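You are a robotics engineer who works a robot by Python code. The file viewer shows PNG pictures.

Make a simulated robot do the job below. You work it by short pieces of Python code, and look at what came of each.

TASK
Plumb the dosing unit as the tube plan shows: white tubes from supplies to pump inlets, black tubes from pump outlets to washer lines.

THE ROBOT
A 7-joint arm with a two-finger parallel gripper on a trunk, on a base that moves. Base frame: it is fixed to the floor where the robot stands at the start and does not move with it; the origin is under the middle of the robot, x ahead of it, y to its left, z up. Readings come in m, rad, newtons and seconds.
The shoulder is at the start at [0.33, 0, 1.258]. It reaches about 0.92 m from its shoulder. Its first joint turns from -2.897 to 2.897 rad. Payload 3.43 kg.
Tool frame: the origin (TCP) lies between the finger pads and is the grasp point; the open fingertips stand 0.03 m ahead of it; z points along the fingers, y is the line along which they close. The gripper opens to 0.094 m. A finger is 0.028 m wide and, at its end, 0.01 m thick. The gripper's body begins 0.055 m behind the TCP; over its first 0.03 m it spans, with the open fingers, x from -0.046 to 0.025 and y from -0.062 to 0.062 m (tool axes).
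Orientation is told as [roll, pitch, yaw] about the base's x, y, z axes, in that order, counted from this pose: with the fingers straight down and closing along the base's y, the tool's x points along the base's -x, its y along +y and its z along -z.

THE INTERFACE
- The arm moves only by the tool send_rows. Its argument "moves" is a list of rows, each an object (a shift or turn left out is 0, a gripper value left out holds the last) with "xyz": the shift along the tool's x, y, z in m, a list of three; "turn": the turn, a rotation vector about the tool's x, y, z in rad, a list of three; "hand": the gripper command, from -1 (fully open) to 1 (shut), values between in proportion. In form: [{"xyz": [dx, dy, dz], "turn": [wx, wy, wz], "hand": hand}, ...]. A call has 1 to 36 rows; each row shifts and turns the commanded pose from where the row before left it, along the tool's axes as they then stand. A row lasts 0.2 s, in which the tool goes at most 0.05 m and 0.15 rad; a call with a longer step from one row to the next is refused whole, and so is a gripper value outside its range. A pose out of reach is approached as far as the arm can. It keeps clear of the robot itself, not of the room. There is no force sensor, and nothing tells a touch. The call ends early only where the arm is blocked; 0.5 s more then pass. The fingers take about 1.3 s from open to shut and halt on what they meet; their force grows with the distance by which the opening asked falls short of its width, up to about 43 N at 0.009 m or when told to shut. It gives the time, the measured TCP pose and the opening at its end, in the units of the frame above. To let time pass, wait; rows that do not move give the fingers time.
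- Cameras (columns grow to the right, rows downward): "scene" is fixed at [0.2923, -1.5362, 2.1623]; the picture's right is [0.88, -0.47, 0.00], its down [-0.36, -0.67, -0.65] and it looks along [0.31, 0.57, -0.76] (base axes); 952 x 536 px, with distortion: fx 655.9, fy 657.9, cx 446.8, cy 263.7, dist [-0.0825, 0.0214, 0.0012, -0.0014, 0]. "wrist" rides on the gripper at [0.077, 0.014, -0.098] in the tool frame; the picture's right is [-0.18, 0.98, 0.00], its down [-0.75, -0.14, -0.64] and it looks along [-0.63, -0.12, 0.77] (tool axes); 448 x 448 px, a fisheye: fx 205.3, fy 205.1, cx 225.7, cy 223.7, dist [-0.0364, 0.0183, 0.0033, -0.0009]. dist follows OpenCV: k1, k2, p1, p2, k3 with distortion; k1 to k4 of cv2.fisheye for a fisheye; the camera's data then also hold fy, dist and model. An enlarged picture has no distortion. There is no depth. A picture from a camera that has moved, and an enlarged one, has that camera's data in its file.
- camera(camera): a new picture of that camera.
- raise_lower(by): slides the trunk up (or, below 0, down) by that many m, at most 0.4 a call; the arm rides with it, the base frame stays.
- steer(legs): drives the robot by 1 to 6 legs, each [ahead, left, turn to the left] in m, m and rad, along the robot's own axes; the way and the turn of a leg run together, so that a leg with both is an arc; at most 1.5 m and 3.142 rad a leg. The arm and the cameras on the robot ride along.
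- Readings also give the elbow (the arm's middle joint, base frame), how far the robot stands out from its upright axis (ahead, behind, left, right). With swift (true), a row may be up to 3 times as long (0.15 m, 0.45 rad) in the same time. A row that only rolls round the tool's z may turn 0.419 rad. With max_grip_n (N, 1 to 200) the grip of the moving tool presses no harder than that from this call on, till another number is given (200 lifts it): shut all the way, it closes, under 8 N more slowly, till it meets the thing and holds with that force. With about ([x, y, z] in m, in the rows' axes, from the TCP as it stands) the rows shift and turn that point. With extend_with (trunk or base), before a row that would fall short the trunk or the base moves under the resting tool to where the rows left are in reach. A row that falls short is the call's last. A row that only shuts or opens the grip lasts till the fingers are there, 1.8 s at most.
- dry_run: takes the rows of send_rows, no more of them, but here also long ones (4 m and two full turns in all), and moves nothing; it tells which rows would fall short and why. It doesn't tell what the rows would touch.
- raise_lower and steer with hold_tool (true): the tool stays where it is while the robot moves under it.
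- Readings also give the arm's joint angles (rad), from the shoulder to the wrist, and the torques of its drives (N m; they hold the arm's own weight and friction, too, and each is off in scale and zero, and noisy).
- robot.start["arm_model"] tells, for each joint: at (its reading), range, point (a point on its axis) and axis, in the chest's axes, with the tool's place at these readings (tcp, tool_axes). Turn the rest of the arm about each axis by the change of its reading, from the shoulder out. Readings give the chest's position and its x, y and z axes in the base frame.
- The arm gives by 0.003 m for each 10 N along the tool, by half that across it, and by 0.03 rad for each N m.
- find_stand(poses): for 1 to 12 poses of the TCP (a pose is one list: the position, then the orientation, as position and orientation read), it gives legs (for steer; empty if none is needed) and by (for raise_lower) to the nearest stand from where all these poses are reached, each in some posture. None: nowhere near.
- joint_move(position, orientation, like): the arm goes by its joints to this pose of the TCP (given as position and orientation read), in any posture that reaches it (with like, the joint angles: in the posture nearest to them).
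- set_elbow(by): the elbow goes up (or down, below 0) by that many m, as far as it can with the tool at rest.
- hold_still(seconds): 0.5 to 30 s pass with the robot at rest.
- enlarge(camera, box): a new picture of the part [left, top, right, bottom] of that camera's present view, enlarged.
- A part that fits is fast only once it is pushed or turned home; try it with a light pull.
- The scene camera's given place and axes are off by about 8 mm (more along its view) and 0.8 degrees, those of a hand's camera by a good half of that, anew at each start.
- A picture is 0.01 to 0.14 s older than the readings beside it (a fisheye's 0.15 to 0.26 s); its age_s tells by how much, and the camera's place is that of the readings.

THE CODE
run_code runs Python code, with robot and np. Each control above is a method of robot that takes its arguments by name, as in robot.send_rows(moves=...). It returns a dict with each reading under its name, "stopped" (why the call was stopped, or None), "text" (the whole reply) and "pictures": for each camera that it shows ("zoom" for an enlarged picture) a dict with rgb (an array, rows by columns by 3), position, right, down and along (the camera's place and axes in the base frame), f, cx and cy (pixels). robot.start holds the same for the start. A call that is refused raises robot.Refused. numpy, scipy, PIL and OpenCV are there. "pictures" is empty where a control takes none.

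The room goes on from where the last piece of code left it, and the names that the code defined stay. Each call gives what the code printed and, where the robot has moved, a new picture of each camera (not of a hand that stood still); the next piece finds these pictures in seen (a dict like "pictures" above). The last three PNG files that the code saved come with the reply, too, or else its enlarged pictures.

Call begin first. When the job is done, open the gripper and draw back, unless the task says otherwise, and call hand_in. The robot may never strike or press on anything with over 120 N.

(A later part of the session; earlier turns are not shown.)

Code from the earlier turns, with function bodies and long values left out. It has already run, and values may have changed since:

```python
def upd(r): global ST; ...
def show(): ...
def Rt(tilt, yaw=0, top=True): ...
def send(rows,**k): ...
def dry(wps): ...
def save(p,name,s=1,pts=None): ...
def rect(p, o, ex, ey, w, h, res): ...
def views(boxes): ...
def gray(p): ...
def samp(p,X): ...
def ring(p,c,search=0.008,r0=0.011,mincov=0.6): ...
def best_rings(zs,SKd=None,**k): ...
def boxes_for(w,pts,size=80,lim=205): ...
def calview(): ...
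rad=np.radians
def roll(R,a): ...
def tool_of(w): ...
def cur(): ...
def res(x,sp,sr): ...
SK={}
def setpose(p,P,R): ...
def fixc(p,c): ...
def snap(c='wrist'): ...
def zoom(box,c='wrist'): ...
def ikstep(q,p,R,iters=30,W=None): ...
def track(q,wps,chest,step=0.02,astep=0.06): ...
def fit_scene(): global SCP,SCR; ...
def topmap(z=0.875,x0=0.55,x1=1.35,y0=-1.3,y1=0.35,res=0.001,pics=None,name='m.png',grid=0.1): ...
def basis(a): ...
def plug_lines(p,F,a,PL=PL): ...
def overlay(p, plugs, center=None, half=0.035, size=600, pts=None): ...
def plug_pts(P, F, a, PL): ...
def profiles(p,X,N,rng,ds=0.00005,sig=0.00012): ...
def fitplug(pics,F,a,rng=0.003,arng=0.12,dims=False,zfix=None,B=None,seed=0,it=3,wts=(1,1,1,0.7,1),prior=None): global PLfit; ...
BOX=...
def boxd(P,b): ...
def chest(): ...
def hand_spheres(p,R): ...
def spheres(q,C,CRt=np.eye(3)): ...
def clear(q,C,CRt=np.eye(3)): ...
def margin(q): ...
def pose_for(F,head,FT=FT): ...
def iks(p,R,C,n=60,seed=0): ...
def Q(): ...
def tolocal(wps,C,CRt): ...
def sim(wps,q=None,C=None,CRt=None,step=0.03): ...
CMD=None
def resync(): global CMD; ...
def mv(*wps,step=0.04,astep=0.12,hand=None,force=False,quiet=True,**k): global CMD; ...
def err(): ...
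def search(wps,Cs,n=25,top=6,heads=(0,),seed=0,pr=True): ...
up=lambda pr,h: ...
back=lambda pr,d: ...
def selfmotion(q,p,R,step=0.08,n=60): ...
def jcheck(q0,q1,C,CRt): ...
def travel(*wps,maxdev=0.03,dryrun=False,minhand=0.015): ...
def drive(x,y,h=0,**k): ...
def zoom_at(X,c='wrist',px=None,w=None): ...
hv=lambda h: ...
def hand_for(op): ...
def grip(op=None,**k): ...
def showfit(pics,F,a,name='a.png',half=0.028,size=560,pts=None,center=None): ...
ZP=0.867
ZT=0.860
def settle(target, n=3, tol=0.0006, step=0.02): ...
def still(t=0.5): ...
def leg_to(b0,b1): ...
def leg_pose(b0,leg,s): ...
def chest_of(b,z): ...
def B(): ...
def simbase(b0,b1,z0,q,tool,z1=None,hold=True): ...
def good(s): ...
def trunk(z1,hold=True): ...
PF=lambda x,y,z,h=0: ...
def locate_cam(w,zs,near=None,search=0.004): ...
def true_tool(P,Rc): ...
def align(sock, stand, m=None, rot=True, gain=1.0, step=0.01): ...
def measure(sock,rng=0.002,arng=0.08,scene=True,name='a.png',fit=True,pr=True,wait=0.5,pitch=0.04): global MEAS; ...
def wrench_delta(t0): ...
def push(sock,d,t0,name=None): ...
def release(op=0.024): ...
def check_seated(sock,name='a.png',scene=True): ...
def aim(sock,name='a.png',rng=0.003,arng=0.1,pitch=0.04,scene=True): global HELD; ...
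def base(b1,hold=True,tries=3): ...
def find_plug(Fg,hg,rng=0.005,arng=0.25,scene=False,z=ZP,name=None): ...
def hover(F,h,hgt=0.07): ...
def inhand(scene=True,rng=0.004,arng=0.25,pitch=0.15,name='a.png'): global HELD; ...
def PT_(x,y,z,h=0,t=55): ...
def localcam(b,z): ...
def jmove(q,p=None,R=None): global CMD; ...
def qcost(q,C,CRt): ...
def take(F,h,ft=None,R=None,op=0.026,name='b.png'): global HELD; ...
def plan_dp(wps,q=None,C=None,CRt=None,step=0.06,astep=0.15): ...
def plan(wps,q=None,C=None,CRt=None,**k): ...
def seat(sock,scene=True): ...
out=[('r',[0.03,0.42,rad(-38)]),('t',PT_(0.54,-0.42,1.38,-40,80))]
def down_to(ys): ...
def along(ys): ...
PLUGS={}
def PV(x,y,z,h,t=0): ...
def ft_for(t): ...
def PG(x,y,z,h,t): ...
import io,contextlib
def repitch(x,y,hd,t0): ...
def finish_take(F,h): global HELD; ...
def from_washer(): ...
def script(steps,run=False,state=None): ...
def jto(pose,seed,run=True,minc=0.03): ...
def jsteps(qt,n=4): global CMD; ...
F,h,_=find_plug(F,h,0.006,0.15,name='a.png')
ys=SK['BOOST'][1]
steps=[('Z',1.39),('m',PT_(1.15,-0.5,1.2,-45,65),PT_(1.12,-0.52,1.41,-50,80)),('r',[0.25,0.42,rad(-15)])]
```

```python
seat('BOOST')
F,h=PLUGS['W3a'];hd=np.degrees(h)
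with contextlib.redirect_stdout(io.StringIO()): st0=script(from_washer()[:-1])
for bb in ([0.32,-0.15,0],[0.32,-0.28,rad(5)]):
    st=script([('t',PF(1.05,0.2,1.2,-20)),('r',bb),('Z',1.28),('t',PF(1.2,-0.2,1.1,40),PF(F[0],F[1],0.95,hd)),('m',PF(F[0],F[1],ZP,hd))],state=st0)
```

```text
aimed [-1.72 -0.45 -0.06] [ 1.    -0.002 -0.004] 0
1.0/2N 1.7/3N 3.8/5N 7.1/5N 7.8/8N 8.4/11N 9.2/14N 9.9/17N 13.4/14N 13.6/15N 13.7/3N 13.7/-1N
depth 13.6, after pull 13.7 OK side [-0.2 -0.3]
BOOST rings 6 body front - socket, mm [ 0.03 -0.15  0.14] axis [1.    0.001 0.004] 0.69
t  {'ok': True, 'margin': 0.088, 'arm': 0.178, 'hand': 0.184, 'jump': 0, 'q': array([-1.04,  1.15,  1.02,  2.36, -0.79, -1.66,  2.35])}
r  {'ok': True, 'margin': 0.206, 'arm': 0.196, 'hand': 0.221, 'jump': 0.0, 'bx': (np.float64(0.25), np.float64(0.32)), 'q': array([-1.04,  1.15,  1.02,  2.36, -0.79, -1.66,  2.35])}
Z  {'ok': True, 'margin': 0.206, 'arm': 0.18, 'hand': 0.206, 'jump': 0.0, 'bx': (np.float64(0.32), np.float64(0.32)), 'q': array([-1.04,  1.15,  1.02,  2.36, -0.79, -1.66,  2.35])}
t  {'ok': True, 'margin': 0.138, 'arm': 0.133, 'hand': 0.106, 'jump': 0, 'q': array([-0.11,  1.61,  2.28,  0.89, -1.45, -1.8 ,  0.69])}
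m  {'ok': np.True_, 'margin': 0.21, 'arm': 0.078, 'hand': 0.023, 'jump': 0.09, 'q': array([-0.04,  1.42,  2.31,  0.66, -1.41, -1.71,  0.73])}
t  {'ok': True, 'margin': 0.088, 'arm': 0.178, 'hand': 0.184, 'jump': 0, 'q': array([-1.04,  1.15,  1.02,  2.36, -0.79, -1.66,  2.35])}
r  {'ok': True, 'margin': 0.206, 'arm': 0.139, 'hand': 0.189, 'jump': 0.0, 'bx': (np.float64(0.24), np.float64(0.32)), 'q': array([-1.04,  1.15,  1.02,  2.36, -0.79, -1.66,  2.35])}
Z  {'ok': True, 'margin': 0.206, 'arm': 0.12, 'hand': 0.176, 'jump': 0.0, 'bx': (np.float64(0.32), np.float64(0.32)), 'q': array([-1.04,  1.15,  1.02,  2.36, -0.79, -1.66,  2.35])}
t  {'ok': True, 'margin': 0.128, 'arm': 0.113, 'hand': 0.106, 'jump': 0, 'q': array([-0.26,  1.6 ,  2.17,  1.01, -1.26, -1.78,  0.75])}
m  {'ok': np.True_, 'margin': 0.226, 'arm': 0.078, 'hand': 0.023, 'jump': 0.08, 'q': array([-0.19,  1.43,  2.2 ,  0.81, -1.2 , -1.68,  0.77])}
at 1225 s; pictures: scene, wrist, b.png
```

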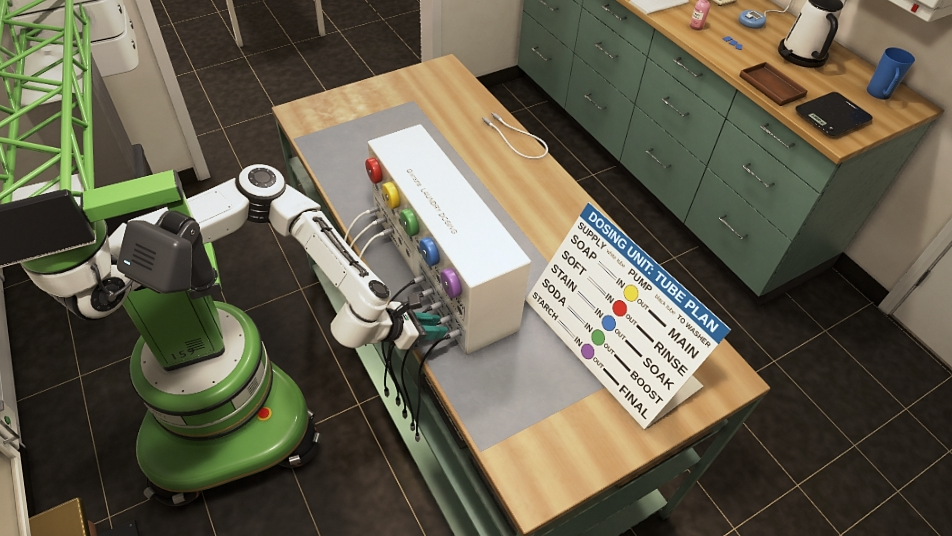

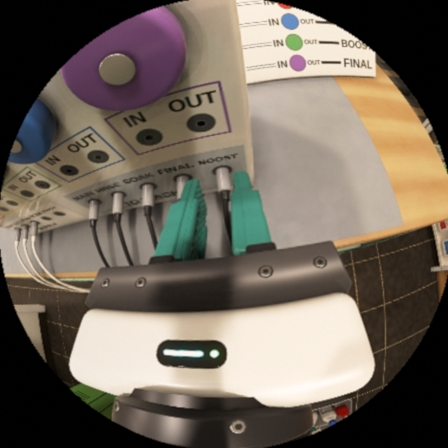

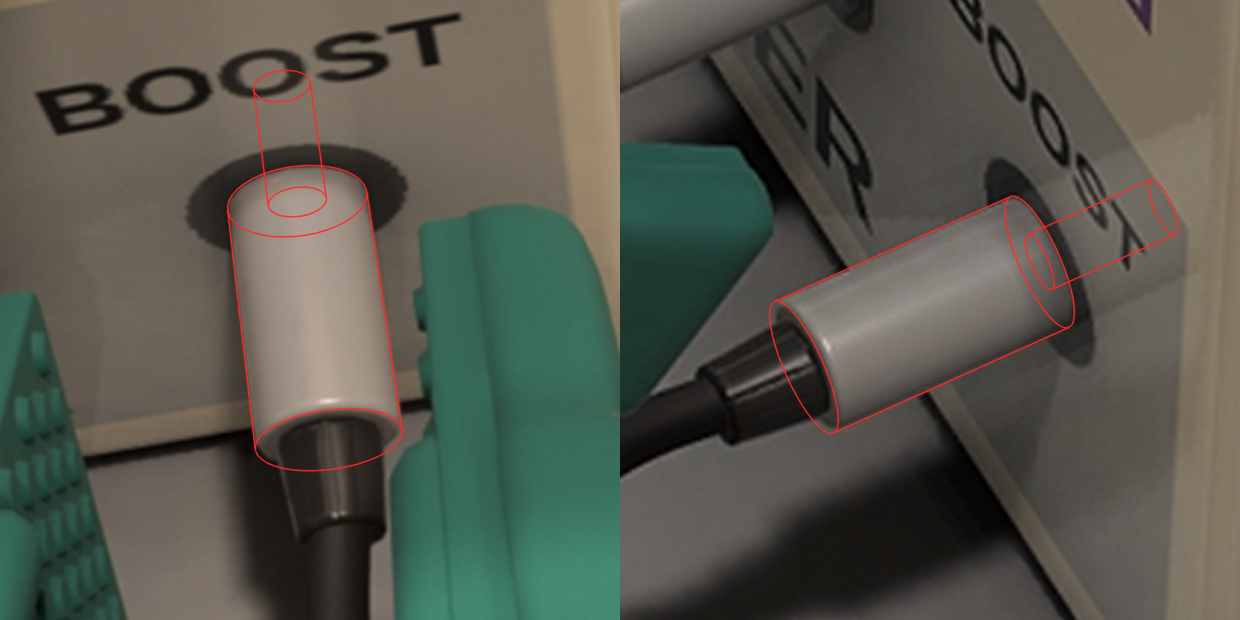

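```python
grip(0.045)
script(from_washer()[:-1]+[('t',PF(1.08,0.2,1.18,-20)),('r',[0.32,-0.18,0]),('Z',1.28),('t',PF(1.2,-0.2,1.1,40),PF(F[0],F[1],0.94,hd))],True);show();F,h,_=find_plug(F,h,0.006,0.15,name='a.png')
```

```text
posture differs [-1.138  1.34   1.241  2.262 -0.812 -1.396  2.224] [-1.0763  1.112   1.0721  2.2722 -0.7473 -1.5594  2.4288]
t 1263.4 p [1.2114, -0.1482, 0.9627] o [0.005, 0.958, -1.411] open 0.0449 
 q [-0.222, 1.593, 2.222, 0.962, -1.361, -1.799, 0.688] elbow [1.0224, -0.1369, 1.2626] base [0.3254, -0.1819, -0.006] chest [0.6537, -0.1852, 1.2764]
plug [ 1.2085 -0.1076  0.867 ] heading 98.3 pitch 0.023 score 0.61
at 1264 s; pictures: scene, wrist, a.png
```

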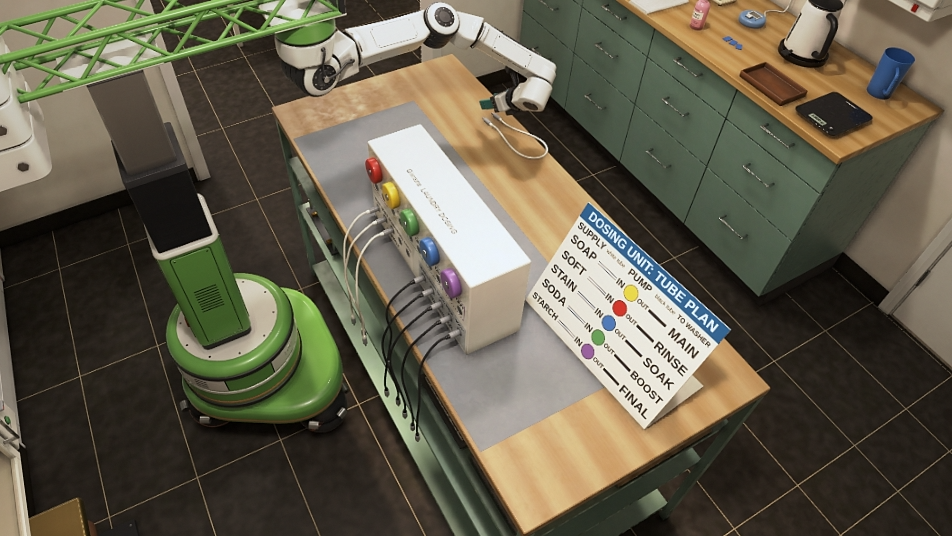

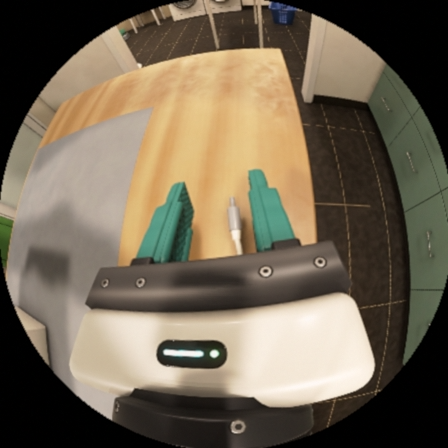

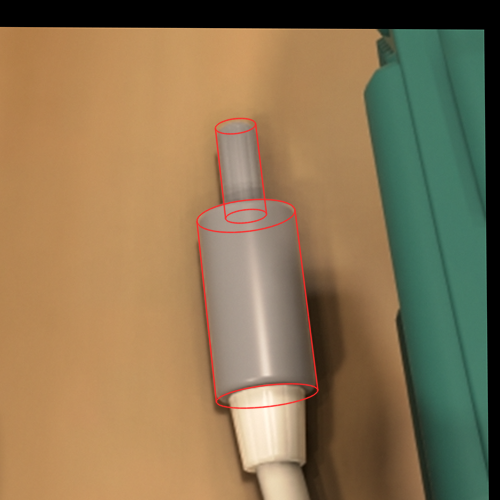

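```python
take(F,h,name=None);ys=SK['SODA'][1]
steps=[('Z',1.39),('t',PT_(1.2,-0.2,1.2,30,60),PT_(1.2,-0.35,1.40,-25,80)),('r',[0.2,0.42,rad(-22)])]
st=script(steps+out)
script(steps,True);still(3);show();script(out,True);still(8);show()
```

```text
height, force: [(-0.1, -0.3), (-0.4, 1.0), (-3.0, 3.4)] grasp error mm [-0.  -0.1 -3. ] opening 0.0127
opening lifted 0.0127
Z  {'ok': True, 'margin': 0.255, 'arm': 0.114, 'hand': 0.06, 'jump': 0.0, 'bx': (np.float64(0.33), np.float64(0.33)), 'q': array([-0.2 ,  1.52,  2.24,  0.88, -1.34, -1.75,  0.71])}
t  {'ok': True, 'margin': 0.211, 'arm': 0.176, 'hand': 0.176, 'jump': 0, 'q': array([-0.77,  1.2 ,  0.98,  2.28, -0.6 , -1.26,  2.39])}
r  {'ok': True, 'margin': 0.284, 'arm': 0.238, 'hand': 0.286, 'jump': 0.0, 'bx': (np.float64(0.2), np.float64(0.33)), 'q': array([-0.77,  1.2 ,  0.98,  2.28, -0.6 , -1.26,  2.39])}
r  {'ok': True, 'margin': 0.284, 'arm': 0.352, 'hand': 0.323, 'jump': 0.0, 'bx': (np.float64(0.03), np.float64(0.2)), 'q': array([-0.77,  1.2 ,  0.98,  2.28, -0.6 , -1.26,  2.39])}
t  {'ok': True, 'margin': 0.236, 'arm': 0.332, 'hand': 0.313, 'jump': 0, 'q': array([-0.05,  1.37,  1.13,  1.86, -0.01, -1.77,  2.03])}
joint move refused, by rows instead [-0.78  1.19  1.08  2.34 -0.41 -1.52  2.19]
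joint move refused, by rows instead [-0.78  1.2   0.98  2.28 -0.61 -1.25  2.39]
t 1291.7 p [0.9207, -0.0444, 1.4071] o [-0.01, 1.4, 2.313] open 0.0127 
 q [-0.867, 1.449, 1.161, 2.283, -0.59, -1.127, 2.107] elbow [0.8512, 0.4205, 1.3676] base [0.1977, 0.4007, -0.386] chest [0.5057, 0.2798, 1.3969]
posture differs [-0.236  1.733  1.436  1.939 -0.372 -1.625  1.628] [-0.2045  1.3739  1.1586  1.9885 -0.1077 -1.7026  2.0113]
posture differs [-0.082  1.719  1.461  1.778 -0.335 -1.695  1.625] [-0.0516  1.3536  1.1375  1.8473  0.0077 -1.7628  2.0205]
t 1306.7 p [0.5073, -0.3919, 1.3856] o [-0.001, 1.395, 2.441] open 0.0127 
 q [-0.082, 1.721, 1.461, 1.778, -0.337, -1.695, 1.625] elbow [0.5761, -0.0139, 1.4555] base [0.0424, 0.4302, -0.67] chest [0.2937, 0.2201, 1.3959]
at 1307 s; pictures: scene, wrist
```

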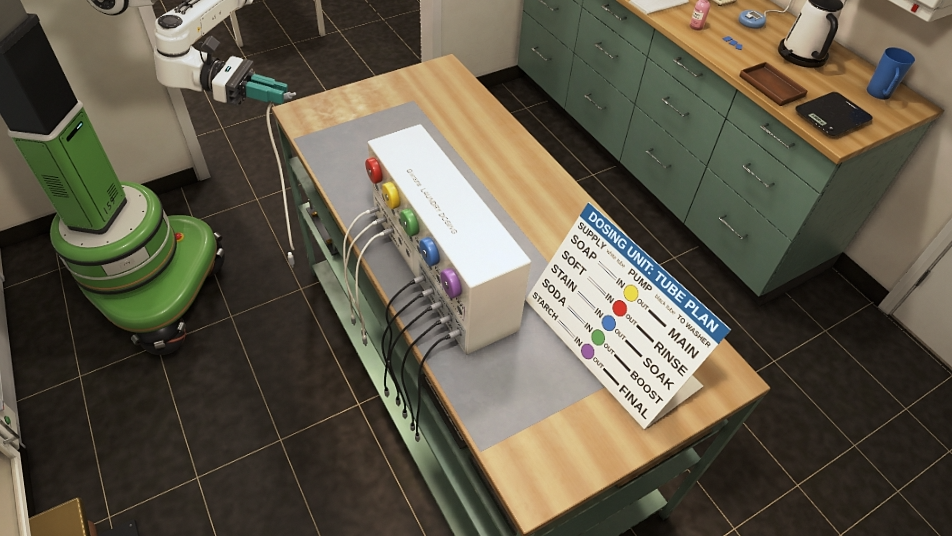

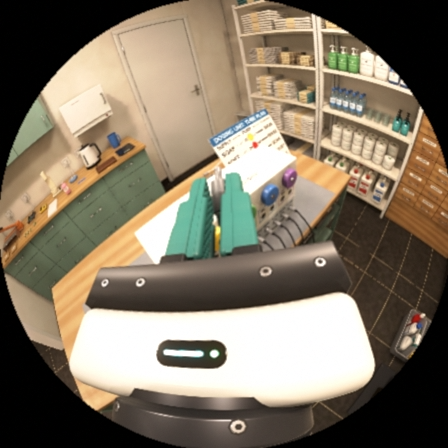

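```python
still(4);script(down_to(ys),True);script([('t',PF(0.6,ys,0.93,0))],True);still(10);mv(PF(0.69,ys,0.917),step=0.006);aim('SODA')
```

```text
base landed [ 0.0307  0.2784 -1.161 ] for [ 0.03    0.25   -1.2566] [-0.981  1.445  1.765  1.895 -0.459 -1.696  1.304] cut short: leg 1
rings 7 0.22 corr [-1.8 -0.7  1. ] | tip-sock [-22.27  -0.41   2.67] axis [ 1.     0.    -0.021] sc 0.47 | held [ 2.6  0.4 42.3] [0.556 0.    0.831]
rings 7 0.19 corr [-0.5  0.7  1. ] | tip-sock [-7.26 -0.4   0.3 ] axis [1.    0.001 0.005] sc 0.47 | held [ 2.7  0.5 42.2] [0.562 0.002 0.827]
at 1356 s; pictures: scene, wrist, a.png
```

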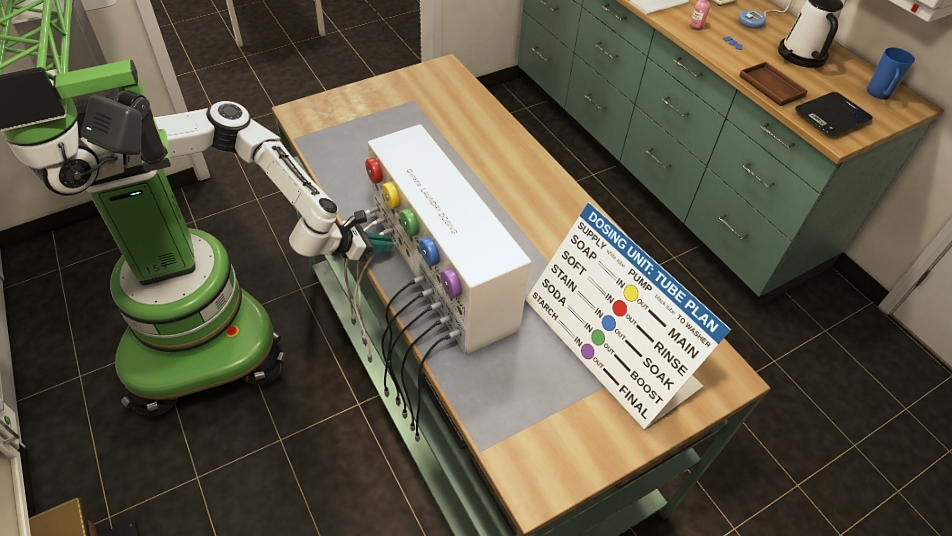

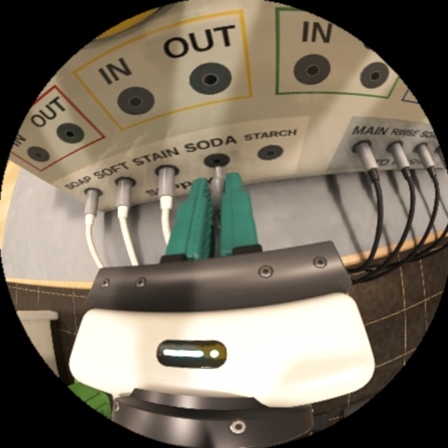

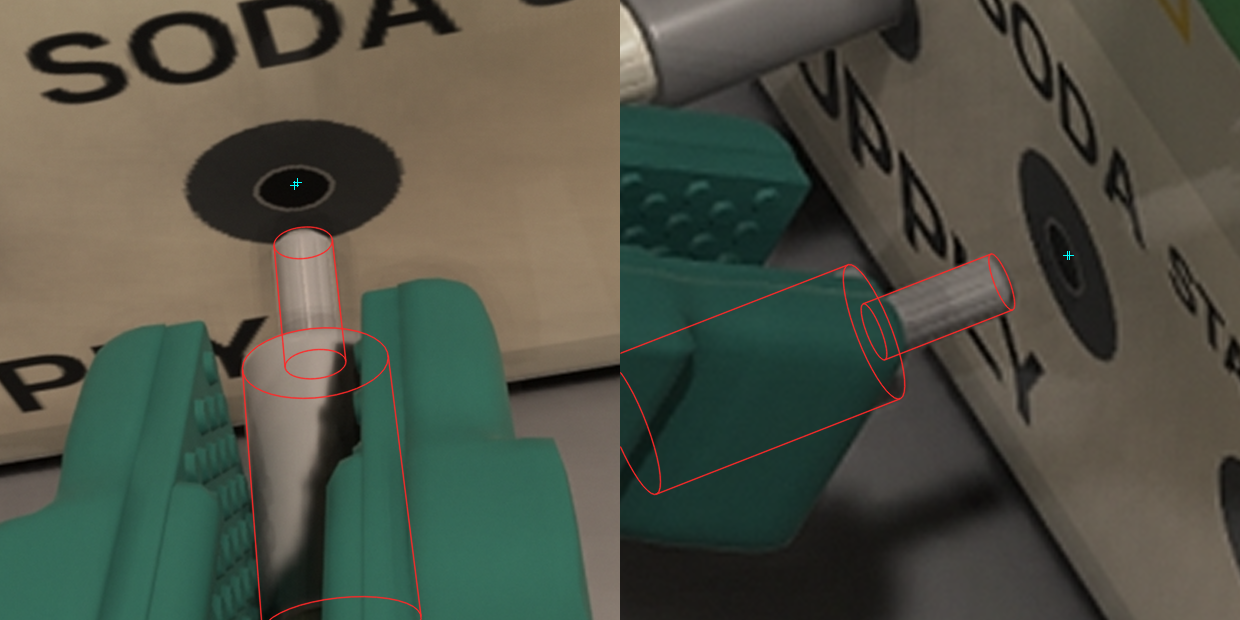

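```python
seat('SODA')
F,h=PLUGS['W5b'];hd=np.degrees(h)-180;Fv=F-0.024*hv(h)
with contextlib.redirect_stdout(io.StringIO()): st0=script(from_washer()[:-1])
steps=[('t',PF(1.08,0.1,1.2,-40)),('Z',1.38),('r',[0.32,-0.42,0]),('t',PG(1.22,-0.65,1.1,-70,35),PG(Fv[0],Fv[1],0.95,hd,30))]
for zc in (1.38,1.33):
    st=script(steps[:3]+[('z',zc)]+steps[3:]+[('m',PG(Fv[0],Fv[1],ZP,hd,30)),('m',PG(Fv[0],Fv[1],0.9,hd,30),PG(1.2,-0.6,0.92,hd,30)),('r',[0.3,0.03,0])],state=st0)
```

```text
aimed [-2.19 -0.23  0.35] [1.    0.001 0.006] 0
-0.1/1N 1.0/2N 2.6/3N 4.2/7N 7.4/6N 7.8/10N 8.8/14N 9.3/16N 13.3/14N 13.3/18N 13.2/3N 13.2/-3N
depth 13.3, after pull 13.2 OK side [-0.3  0.4]
SODA rings 11 body front - socket, mm [ 0.06  0.09 -0.36] axis [ 1.    -0.006  0.026] 0.62
t  {'ok': True, 'margin': 0.227, 'arm': 0.177, 'hand': 0.184, 'jump': 0, 'q': array([-0.87,  1.16,  1.01,  2.1 , -0.93, -1.41,  2.66])}
Z  {'ok': True, 'margin': 0.341, 'arm': 0.318, 'hand': 0.356, 'jump': 0.0, 'bx': (np.float64(0.25), np.float64(0.25)), 'q': array([-0.87,  1.16,  1.01,  2.1 , -0.93, -1.41,  2.66])}
r  {'ok': True, 'margin': 0.341, 'arm': 0.115, 'hand': 0.24, 'jump': 0.0, 'bx': (np.float64(0.25), np.float64(0.32)), 'q': array([-0.87,  1.16,  1.01,  2.1 , -0.93, -1.41,  2.66])}
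z  {'ok': np.True_, 'margin': 0.341, 'arm': 0.115, 'hand': 0.272, 'jump': 0.0, 'bx': (np.float64(0.32), np.float64(0.32)), 'q': array([-0.87,  1.16,  1.01,  2.1 , -0.93, -1.41,  2.66])}
no plan [ 1.2112 -0.6259  1.128 ]
t  {'ok': True, 'margin': 0.227, 'arm': 0.177, 'hand': 0.184, 'jump': 0, 'q': array([-0.87,  1.16,  1.01,  2.1 , -0.93, -1.41,  2.66])}
Z  {'ok': True, 'margin': 0.341, 'arm': 0.318, 'hand': 0.356, 'jump': 0.0, 'bx': (np.float64(0.25), np.float64(0.25)), 'q': array([-0.87,  1.16,  1.01,  2.1 , -0.93, -1.41,  2.66])}
r  {'ok': True, 'margin': 0.341, 'arm': 0.115, 'hand': 0.24, 'jump': 0.0, 'bx': (np.float64(0.25), np.float64(0.32)), 'q': array([-0.87,  1.16,  1.01,  2.1 , -0.93, -1.41,  2.66])}
z  {'ok': np.True_, 'margin': 0.341, 'arm': 0.093, 'hand': 0.272, 'jump': 0.05, 'bx': (np.float64(0.32), np.float64(0.32)), 'q': array([-0.83,  1.26,  0.92,  2.05, -1.02, -1.46,  2.64])}
no plan [ 1.2112 -0.6259  1.128 ]
at 1378 s; pictures: scene, wrist, b.png
```

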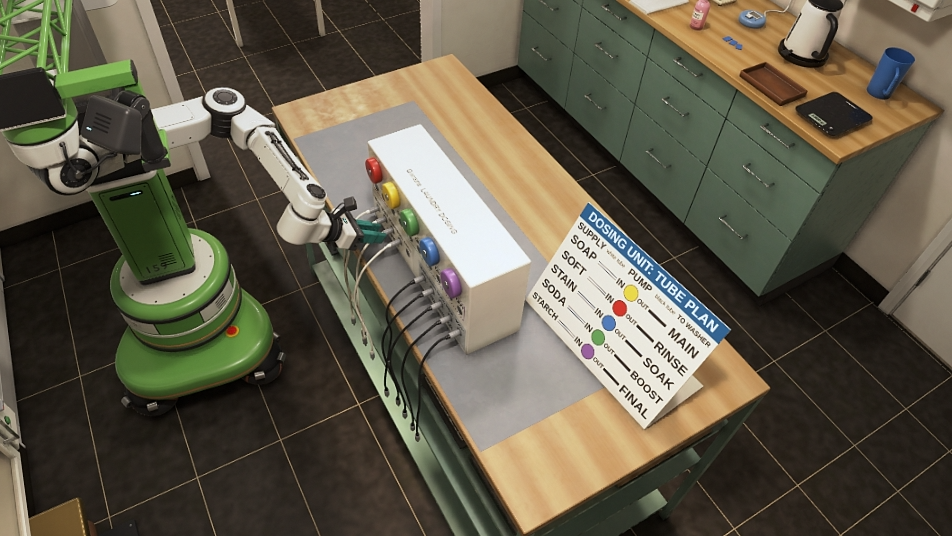

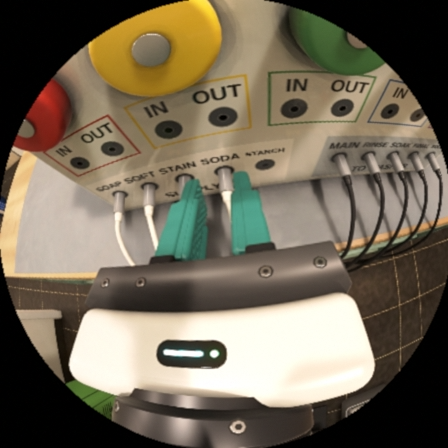

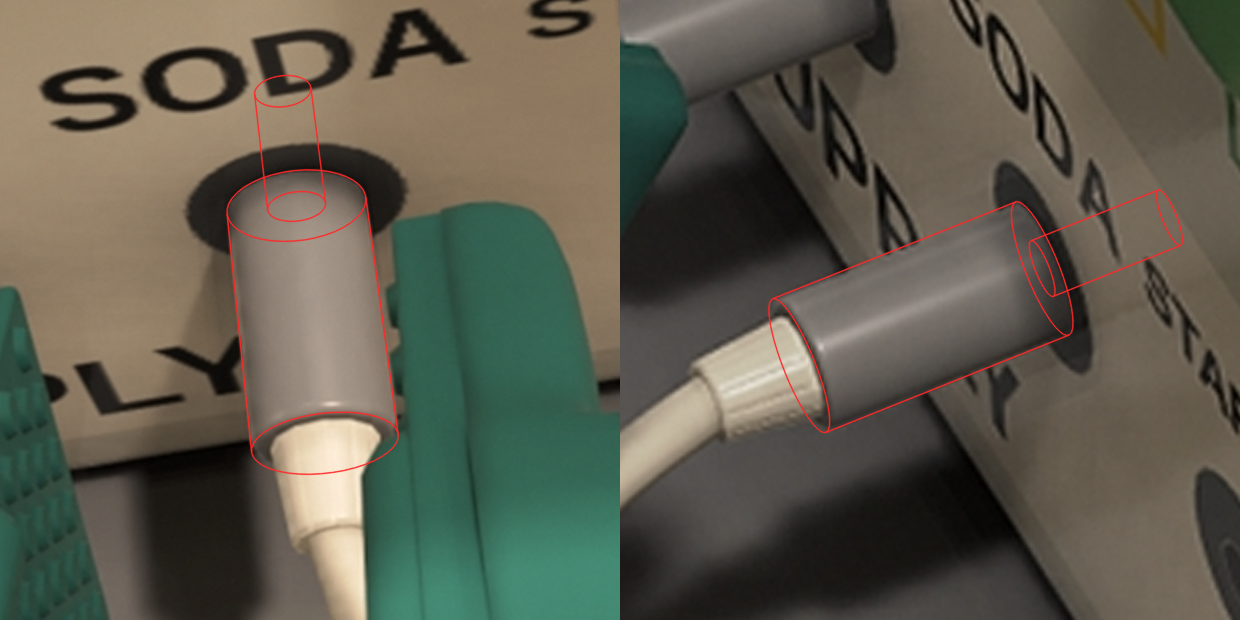

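```python
def ft_neg(t):
    t=rad(t);return np.array([0.014,0,0.0315])+0.004*np.array([np.cos(t),0,np.sin(t)])+0.0058*np.array([np.sin(t),0,-np.cos(t)])
def PN_(x,y,z,h,t):
    R=Rt(rad(t),rad(h));return np.array([x,y,z])-R@ft_neg(t),R
hd=np.degrees(h)
for yb,zc in ((-0.42,1.33),(-0.5,1.35)):
    steps=[('t',PF(1.08,0.15,1.2,-20),PG(1.08,0.15,1.15,40,25),PN_(1.05,0.15,1.12,75,-15)),('Z',1.38),('r',[0.32,yb,0]),('z',zc),('t',PN_(F[0],F[1]+0.06,1.0,hd,-20),PN_(F[0],F[1],0.95,hd,-20))]
    st=script(steps+[('m',PN_(F[0],F[1],ZP,hd,-20)),('m',PN_(F[0],F[1],0.9,hd,-20),PN_(1.17,-0.6,0.92,hd,-20)),('r',[0.3,0.03,0])],state=st0)
```

```text
t  {'ok': True, 'margin': 0.168, 'arm': 0.177, 'hand': 0.184, 'jump': 0, 'q': array([-0.72,  1.36,  1.21,  1.52, -1.53, -1.73,  0.8 ])}
Z  {'ok': True, 'margin': 0.273, 'arm': 0.353, 'hand': 0.334, 'jump': 0.0, 'bx': (np.float64(0.25), np.float64(0.25)), 'q': array([-0.72,  1.36,  1.21,  1.52, -1.53, -1.73,  0.8 ])}
r  {'ok': True, 'margin': 0.273, 'arm': 0.152, 'hand': 0.237, 'jump': 0.0, 'bx': (np.float64(0.25), np.float64(0.32)), 'q': array([-0.72,  1.36,  1.21,  1.52, -1.53, -1.73,  0.8 ])}
z  {'ok': np.True_, 'margin': 0.217, 'arm': 0.123, 'hand': 0.269, 'jump': 0.04, 'bx': (np.float64(0.32), np.float64(0.32)), 'q': array([-0.69,  1.44,  1.15,  1.49, -1.59, -1.79,  0.78])}
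t BAD {'ok': True, 'margin': 0.276, 'arm': 0.026, 'hand': 0.003, 'jump': 0, 'q': array([ 0.05,  1.3 ,  1.56,  0.65, -1.68, -1.13,  0.92])}
m BAD {'ok': np.True_, 'margin': 0.322, 'arm': 0.024, 'hand': 0.003, 'jump': 0.13, 'q': array([ 0.18,  1.18,  1.53,  0.36, -1.72, -1.04,  1.12])}
m BAD {'ok': np.True_, 'margin': 0.322, 'arm': 0.024, 'hand': 0.001, 'jump': 0.19, 'q': array([-0.52,  1.25,  1.72,  1.3 , -1.54, -1.1 ,  0.79])}
r  {'ok': True, 'margin': 0.85, 'arm': 0.048, 'hand': 0.128, 'jump': 0.0, 'bx': (np.float64(0.3), np.float64(0.32)), 'q': array([-0.52,  1.25,  1.72,  1.3 , -1.54, -1.1 ,  0.79])}
t  {'ok': True, 'margin': 0.168, 'arm': 0.177, 'hand': 0.184, 'jump': 0, 'q': array([-0.72,  1.36,  1.21,  1.52, -1.53, -1.73,  0.8 ])}
Z  {'ok': True, 'margin': 0.273, 'arm': 0.353, 'hand': 0.334, 'jump': 0.0, 'bx': (np.float64(0.25), np.float64(0.25)), 'q': array([-0.72,  1.36,  1.21,  1.52, -1.53, -1.73,  0.8 ])}
r  {'ok': True, 'margin': 0.273, 'arm': 0.138, 'hand': 0.228, 'jump': 0.0, 'bx': (np.float64(0.24), np.float64(0.32)), 'q': array([-0.72,  1.36,  1.21,  1.52, -1.53, -1.73,  0.8 ])}
z  {'ok': np.True_, 'margin': 0.239, 'arm': 0.124, 'hand': 0.233, 'jump': 0.02, 'bx': (np.float64(0.32), np.float64(0.32)), 'q': array([-0.7 ,  1.41,  1.18,  1.5 , -1.57, -1.77,  0.78])}
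t BAD {'ok': True, 'margin': 0.301, 'arm': 0.026, 'hand': 0.003, 'jump': 0, 'q': array([-0.17,  1.23,  1.54,  0.85, -1.58, -1.15,  0.93])}
m BAD {'ok': np.True_, 'margin': 0.586, 'arm': 0.024, 'hand': 0.003, 'jump': 0.09, 'q': array([-0.08,  1.12,  1.53,  0.62, -1.59, -1.05,  1.09])}
m BAD {'ok': np.True_, 'margin': 0.586, 'arm': 0.024, 'hand': 0.001, 'jump': 0.13, 'q': array([-0.7 ,  1.17,  1.69,  1.32, -1.49, -1.15,  0.94])}
r  {'ok': True, 'margin': 0.854, 'arm': 0.032, 'hand': 0.128, 'jump': 0.0, 'bx': (np.float64(0.3), np.float64(0.32)), 'q': array([-0.7 ,  1.17,  1.69,  1.32, -1.49, -1.15,  0.94])}
at 1378 s; pictures: none, as the robot has not moved
```

```python
BOX['sign']=([0.945,-1.2,ZT],[1.17,-0.92,1.135]);BOX['signL']=([0.935,-0.92,ZT],[1.14,-0.748,0.95]);BOX['signLtop']=([0.97,-0.92,0.95],[1.11,-0.755,1.135])
steps=[('t',PF(1.08,0.15,1.2,-20),PG(1.08,0.15,1.15,40,25),PN_(1.05,0.15,1.12,75,-15)),('Z',1.38),('r',[0.32,-0.5,0]),('z',1.35),('t',PN_(F[0],F[1]+0.1,1.0,hd,-20),PN_(F[0],F[1],0.95,hd,-20))]
st=script(steps+[('m',PN_(F[0],F[1],ZP,hd,-20)),('m',PN_(F[0],F[1],0.9,hd,-20),PN_(1.2,-0.6,0.92,hd,-20)),('r',[0.3,0.03,0])],state=st0)
grip(0.045);script(from_washer()[:-1]+steps,True);show();F,h,_=find_plug(F,h,0.007,0.15,name='a.png')
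```

```text
t  {'ok': True, 'margin': 0.168, 'arm': 0.177, 'hand': 0.184, 'jump': 0, 'q': array([-0.72,  1.36,  1.21,  1.52, -1.53, -1.73,  0.8 ])}
Z  {'ok': True, 'margin': 0.273, 'arm': 0.353, 'hand': 0.334, 'jump': 0.0, 'bx': (np.float64(0.25), np.float64(0.25)), 'q': array([-0.72,  1.36,  1.21,  1.52, -1.53, -1.73,  0.8 ])}
r  {'ok': True, 'margin': 0.273, 'arm': 0.138, 'hand': 0.228, 'jump': 0.0, 'bx': (np.float64(0.24), np.float64(0.32)), 'q': array([-0.72,  1.36,  1.21,  1.52, -1.53, -1.73,  0.8 ])}
z  {'ok': np.True_, 'margin': 0.239, 'arm': 0.124, 'hand': 0.231, 'jump': 0.02, 'bx': (np.float64(0.32), np.float64(0.32)), 'q': array([-0.7 ,  1.41,  1.18,  1.5 , -1.57, -1.77,  0.78])}
t  {'ok': True, 'margin': 0.309, 'arm': 0.077, 'hand': 0.063, 'jump': 0, 'q': array([-0.17,  1.25,  1.59,  0.85, -1.62, -1.13,  0.93])}
m  {'ok': np.True_, 'margin': 0.586, 'arm': 0.045, 'hand': 0.034, 'jump': 0.09, 'q': array([-0.08,  1.13,  1.58,  0.62, -1.64, -1.03,  1.09])}
m  {'ok': np.True_, 'margin': 0.586, 'arm': 0.045, 'hand': 0.034, 'jump': 0.11, 'q': array([-0.63,  1.2 ,  1.69,  1.18, -1.57, -1.13,  1.03])}
r  {'ok': True, 'margin': 0.873, 'arm': 0.045, 'hand': 0.131, 'jump': 0.0, 'bx': (np.float64(0.3), np.float64(0.32)), 'q': array([-0.63,  1.2 ,  1.69,  1.18, -1.57, -1.13,  1.03])}
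t 1417.1 p [1.2351, -0.7779, 0.9787] o [-0.001, -0.352, -1.542] open 0.0445 
 q [-0.208, 1.271, 1.627, 0.833, -1.677, -1.115, 0.969] elbow [0.9963, -0.4856, 1.2372] base [0.3127, -0.5077, -0.017] chest [0.6432, -0.5135, 1.3496]
plug [ 1.236 -0.77   0.867] heading 90.8 pitch 0.041 score 0.72
at 1418 s; pictures: scene, wrist, a.png
```

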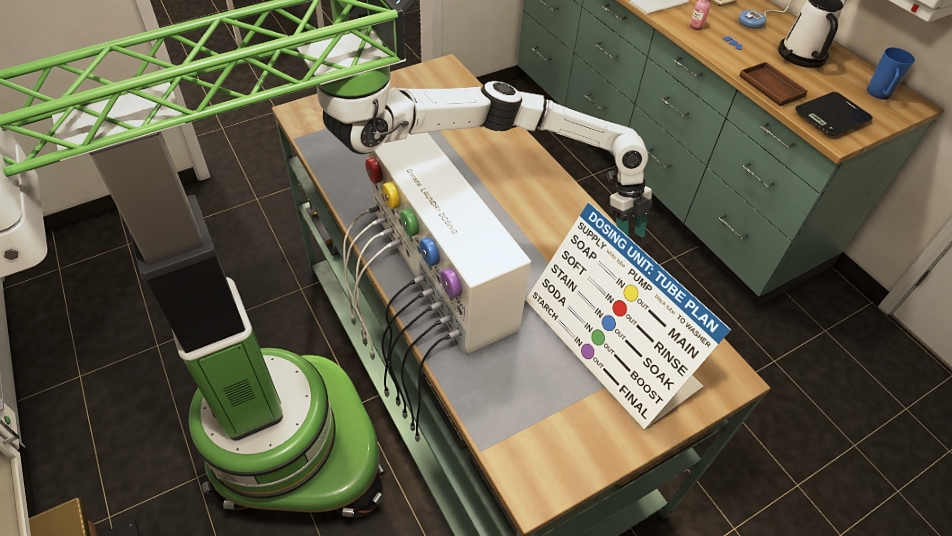

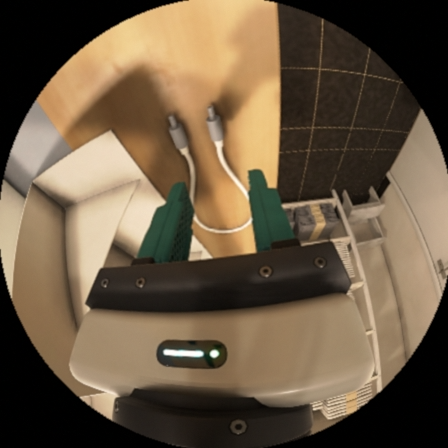

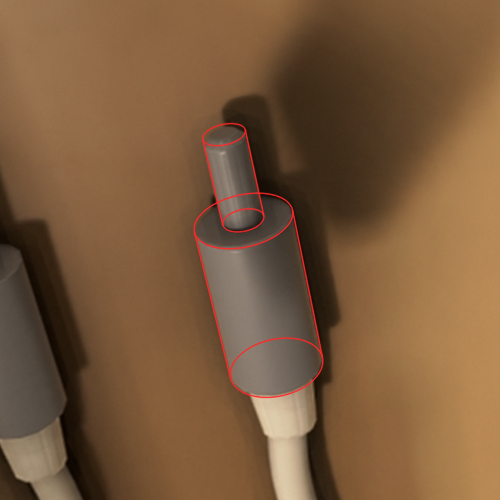

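```python
import inspect
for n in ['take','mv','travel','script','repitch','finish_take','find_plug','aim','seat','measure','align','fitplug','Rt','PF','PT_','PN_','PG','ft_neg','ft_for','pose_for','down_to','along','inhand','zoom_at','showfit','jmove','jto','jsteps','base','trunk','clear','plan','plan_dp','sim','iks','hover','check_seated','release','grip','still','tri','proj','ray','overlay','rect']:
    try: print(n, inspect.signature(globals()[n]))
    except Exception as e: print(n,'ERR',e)
print(F,h,np.degrees(h) if abs(h)<7 else h)
show()
print(out)
print(BOX)
```

```text
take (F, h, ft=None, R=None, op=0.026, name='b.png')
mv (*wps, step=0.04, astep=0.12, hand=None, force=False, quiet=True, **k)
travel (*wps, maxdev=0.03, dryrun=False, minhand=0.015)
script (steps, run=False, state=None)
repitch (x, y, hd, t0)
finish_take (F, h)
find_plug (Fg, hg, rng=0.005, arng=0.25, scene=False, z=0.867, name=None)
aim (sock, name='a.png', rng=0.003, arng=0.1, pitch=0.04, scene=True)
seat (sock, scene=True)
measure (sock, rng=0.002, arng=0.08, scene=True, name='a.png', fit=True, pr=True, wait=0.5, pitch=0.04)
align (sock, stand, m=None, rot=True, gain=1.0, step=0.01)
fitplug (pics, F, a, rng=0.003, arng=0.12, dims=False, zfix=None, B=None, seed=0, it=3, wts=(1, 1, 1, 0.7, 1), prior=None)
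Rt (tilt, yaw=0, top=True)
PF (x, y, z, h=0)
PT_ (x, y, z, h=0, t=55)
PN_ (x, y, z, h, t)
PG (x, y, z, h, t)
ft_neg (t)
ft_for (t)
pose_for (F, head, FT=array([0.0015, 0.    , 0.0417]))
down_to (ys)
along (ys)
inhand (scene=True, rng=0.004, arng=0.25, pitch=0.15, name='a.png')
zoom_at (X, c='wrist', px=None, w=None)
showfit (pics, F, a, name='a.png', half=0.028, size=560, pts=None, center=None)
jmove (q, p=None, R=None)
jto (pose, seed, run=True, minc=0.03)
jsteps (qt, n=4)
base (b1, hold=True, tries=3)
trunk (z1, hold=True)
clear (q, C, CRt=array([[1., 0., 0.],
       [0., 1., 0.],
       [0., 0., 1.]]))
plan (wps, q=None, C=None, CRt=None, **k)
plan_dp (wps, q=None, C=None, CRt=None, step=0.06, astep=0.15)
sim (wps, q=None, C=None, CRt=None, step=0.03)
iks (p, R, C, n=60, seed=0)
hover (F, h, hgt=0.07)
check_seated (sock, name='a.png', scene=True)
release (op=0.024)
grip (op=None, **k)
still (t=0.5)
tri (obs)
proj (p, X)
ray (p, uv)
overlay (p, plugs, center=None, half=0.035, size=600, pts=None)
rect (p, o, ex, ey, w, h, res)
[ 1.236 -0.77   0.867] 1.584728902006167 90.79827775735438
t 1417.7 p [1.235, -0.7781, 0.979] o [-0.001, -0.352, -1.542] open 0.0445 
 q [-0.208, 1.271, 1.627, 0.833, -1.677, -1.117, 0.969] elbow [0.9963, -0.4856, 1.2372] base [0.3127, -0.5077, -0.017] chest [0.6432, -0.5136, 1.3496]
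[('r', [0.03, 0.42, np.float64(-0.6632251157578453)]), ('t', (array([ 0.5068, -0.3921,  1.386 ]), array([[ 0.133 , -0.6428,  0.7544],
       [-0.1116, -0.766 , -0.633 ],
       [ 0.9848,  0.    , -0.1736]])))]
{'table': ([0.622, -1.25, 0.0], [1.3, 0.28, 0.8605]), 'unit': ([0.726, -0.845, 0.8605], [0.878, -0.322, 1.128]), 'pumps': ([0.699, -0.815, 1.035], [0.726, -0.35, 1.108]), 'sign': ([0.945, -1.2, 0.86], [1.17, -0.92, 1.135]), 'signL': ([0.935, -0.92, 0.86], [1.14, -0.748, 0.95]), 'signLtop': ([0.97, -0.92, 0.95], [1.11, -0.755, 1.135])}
at 1418 s; pictures: none, as the robot has not moved
```

```python
hd=np.degrees(h)
take(F,h,ft=ft_neg(-20),R=Rt(rad(-20),h),name=None)
show()
```

```text
height, force: [(1.1, 0.4), (-0.7, 0.8)] grasp error mm [-1.1  0.3  0.2] opening 0.0126
opening lifted 0.0126
t 1428.9 p [1.2356, -0.7746, 0.9345] o [-0.001, -0.35, -1.56] open 0.0126 
 q [-0.168, 1.185, 1.569, 0.721, -1.627, -1.1, 1.07] elbow [0.986, -0.5009, 1.2098] base [0.3127, -0.5077, -0.017] chest [0.6432, -0.5136, 1.3496]
at 1429 s; pictures: scene, wrist
```

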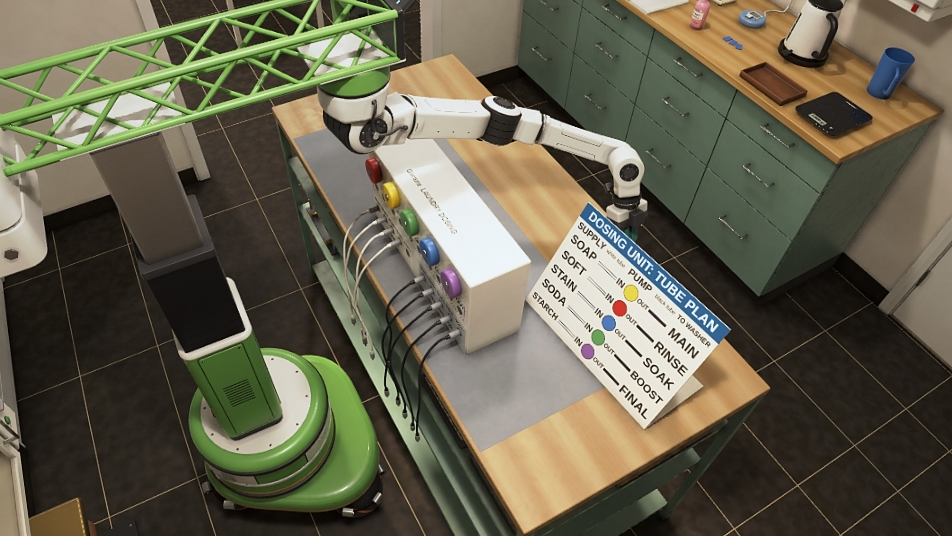

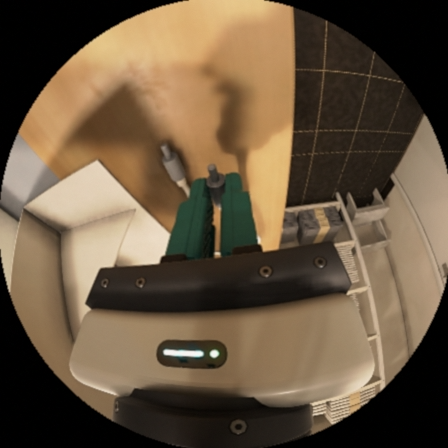

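```python
mv(PN_(F[0],F[1],0.9,hd,-20),PN_(1.21,-0.6,0.92,hd,-20))
show()
print(script([('r',[0.32,-0.02,0])]))
```

```text
t 1430.8 p [1.2094, -0.6073, 0.9487] o [-0.003, -0.351, -1.56] open 0.0126 
 q [-0.625, 1.211, 1.682, 1.098, -1.62, -1.145, 1.124] elbow [0.9474, -0.3456, 1.2167] base [0.3127, -0.5077, -0.017] chest [0.6432, -0.5134, 1.3492]
r  {'ok': True, 'margin': 0.862, 'arm': 0.047, 'hand': 0.132, 'jump': 0.0, 'bx': (np.float64(0.31), np.float64(0.32)), 'q': array([-0.62,  1.21,  1.68,  1.1 , -1.62, -1.14,  1.12])}
(array([ 0.32, -0.02,  0.  ]), 1.3492, array([-0.625,  1.211,  1.682,  1.098, -1.62 , -1.145,  1.124]), (array([ 1.2189, -0.1025,  0.9495]), array([[-0.0266,  0.9996,  0.0086],
       [ 0.9382,  0.028 , -0.345 ],
       [-0.3451, -0.0011, -0.9386]])))
at 1431 s; pictures: scene, wrist
```

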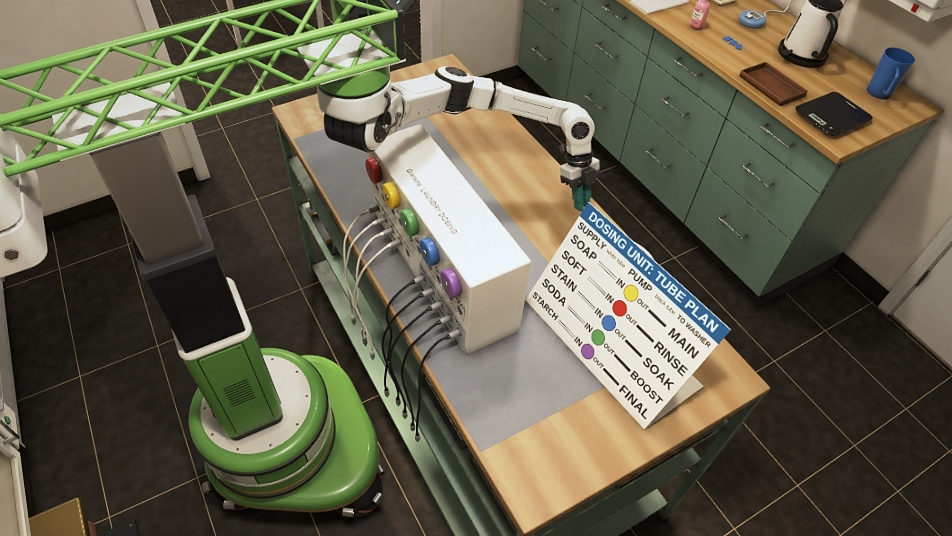

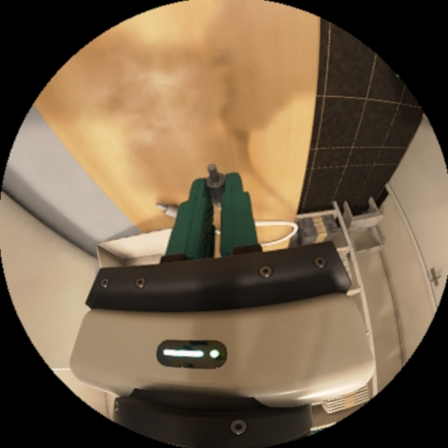

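```python
script([('r',[0.31,-0.02,0])],True)
still(1)
show()
print(CMD)
```

```text
t 1435.0 p [1.2125, -0.1107, 0.948] o [-0.003, -0.352, -1.546] open 0.0126 
 q [-0.623, 1.211, 1.681, 1.094, -1.62, -1.147, 1.124] elbow [0.9475, 0.1457, 1.2169] base [0.3136, -0.0235, -0.011] chest [0.6427, -0.0265, 1.3498]
(array([ 1.2121, -0.1113,  0.949 ]), array([[-0.0225,  0.9997,  0.0062],
       [ 0.9387,  0.0232, -0.344 ],
       [-0.344 , -0.0019, -0.939 ]]))
at 1435 s; pictures: scene, wrist
```

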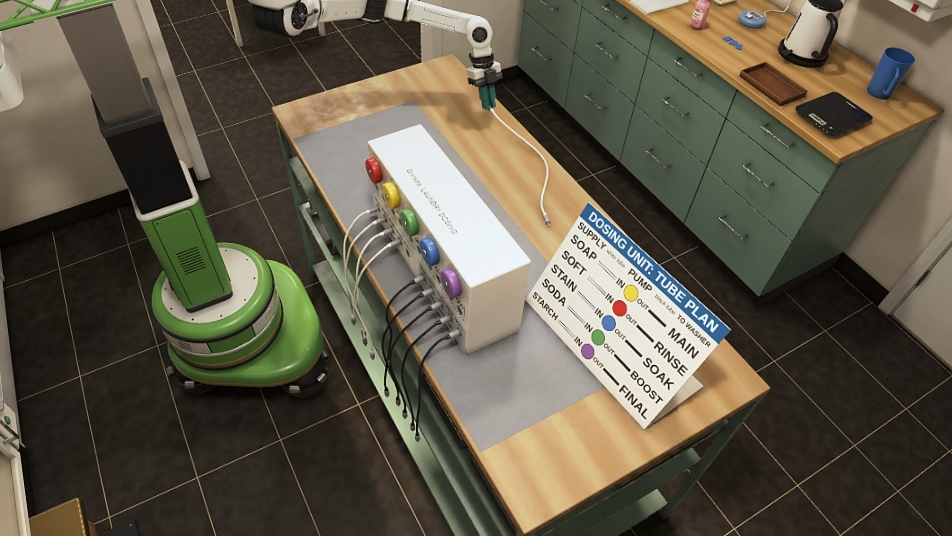

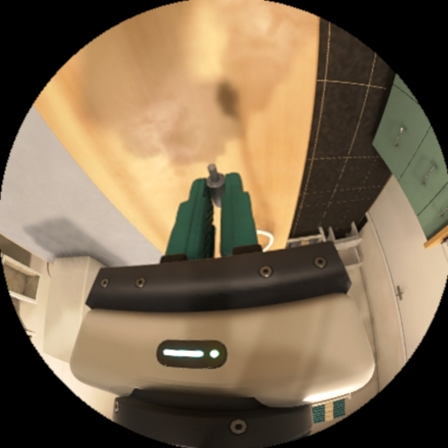

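```python
hd=75
mv(PN_(1.19,-0.10,0.90,hd,-20))
mv(PN_(1.19,-0.10,ZP+0.003,hd,-20),step=0.012)
still(0.3)
grip(0.035)
mv(PN_(1.19,-0.10,0.96,hd,-20),step=0.03)
show()
print(script([('b',[0.32,-0.18,0]),('z',1.28),('t',PF(1.19,-0.10,0.94,hd))]))
print(script([('t',PN_(1.19,-0.10,1.1,hd,-20)),('r',[0.32,-0.18,0]),('z',1.28),('t',PF(1.2,-0.2,1.1,40),PF(1.19,-0.10,0.94,hd))]))
```

```text
Traceback (most recent call last):
  File "code131", line 4, in <module>
    still(0.3)
    ~~~~~^^^^^
  File "code32", line 2, in still
    def still(t=0.5): return upd(robot.hold_still(seconds=t))
                                 ~~~~~~~~~~~~~~~~^^^^^^^^^^^
Refused: 0.3 is not a number from 0.5 to 30
at 1438 s; pictures: scene, wrist
```

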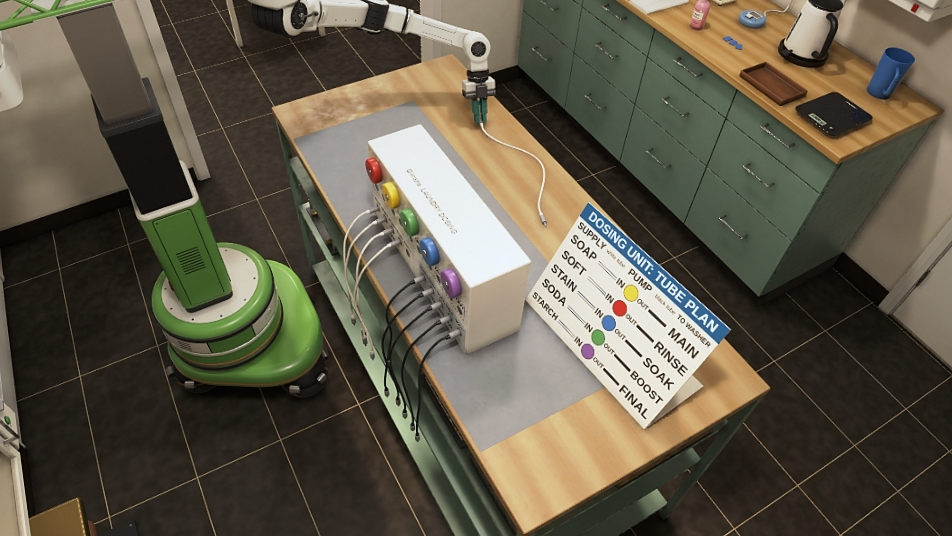

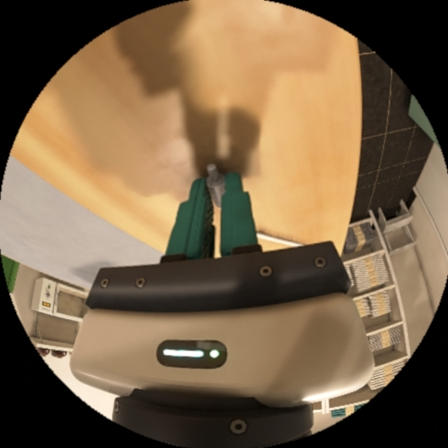

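```python
grip(0.035)
mv(PN_(1.19,-0.10,0.96,hd,-20),step=0.03)
show()
print(script([('b',[0.32,-0.18,0]),('z',1.28),('t',PF(1.19,-0.10,0.94,hd))]))
print(script([('t',PN_(1.19,-0.10,1.1,hd,-20)),('r',[0.32,-0.18,0]),('z',1.28),('t',PF(1.2,-0.2,1.1,40),PF(1.19,-0.10,0.94,hd))]))
```

```text
t 1440.1 p [1.1907, -0.1035, 0.9865] o [0.002, -0.349, -1.833] open 0.0342 
 q [-0.66, 1.265, 1.67, 1.176, -1.67, -1.274, 1.356] elbow [0.9461, 0.1583, 1.233] base [0.3135, -0.0235, -0.011] chest [0.643, -0.0258, 1.3483]
b  {'ok': np.True_, 'margin': 0.646, 'arm': 0.211, 'hand': 0.171, 'jump': 0.06, 'bx': (np.float64(0.31), np.float64(0.32)), 'q': array([-0.9 ,  1.28,  1.68,  1.13, -1.71, -1.36,  1.63])}
z  {'ok': np.True_, 'margin': 0.569, 'arm': 0.159, 'hand': 0.171, 'jump': 0.05, 'bx': (np.float64(0.32), np.float64(0.32)), 'q': array([-0.92,  1.37,  1.63,  1.22, -1.76, -1.44,  1.56])}
t  {'ok': True, 'margin': 0.255, 'arm': 0.151, 'hand': 0.096, 'jump': 0, 'q': array([-0.38,  1.64,  2.15,  1.44, -1.07, -1.73,  0.69])}
(array([ 0.32, -0.18,  0.  ]), 1.28, array([-0.3807,  1.6383,  2.1476,  1.4441, -1.0685, -1.7324,  0.69  ]), (array([ 1.1805, -0.1355,  0.9637]), array([[ 0.1485,  0.9659,  0.212 ],
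       [ 0.554 , -0.2588,  0.7912],
       [ 0.8192,  0.    , -0.5736]])))
t  {'ok': True, 'margin': 0.429, 'arm': 0.236, 'hand': 0.169, 'jump': 0, 'q': array([-0.67,  1.33,  1.37,  1.3 , -1.61, -1.58,  1.21])}
r  {'ok': True, 'margin': 0.429, 'arm': 0.209, 'hand': 0.275, 'jump': 0.0, 'bx': (np.float64(0.31), np.float64(0.32)), 'q': array([-0.67,  1.33,  1.37,  1.3 , -1.61, -1.58,  1.21])}
z  {'ok': np.True_, 'margin': 0.349, 'arm': 0.159, 'hand': 0.275, 'jump': 0.05, 'bx': (np.float64(0.32), np.float64(0.32)), 'q': array([-0.66,  1.43,  1.3 ,  1.3 , -1.69, -1.66,  1.17])}
t  {'ok': True, 'margin': 0.2, 'arm': 0.14, 'hand': 0.096, 'jump': 0, 'q': array([-0.4 ,  1.62,  2.11,  1.45, -1.04, -1.76,  0.7 ])}
(array([ 0.32, -0.18,  0.  ]), 1.28, array([-0.397 ,  1.6172,  2.1132,  1.4476, -1.0356, -1.7588,  0.7042]), (array([ 1.1805, -0.1355,  0.9637]), array([[ 0.1485,  0.9659,  0.212 ],
       [ 0.554 , -0.2588,  0.7912],
       [ 0.8192,  0.    , -0.5736]])))
at 1440 s; pictures: scene, wrist
```

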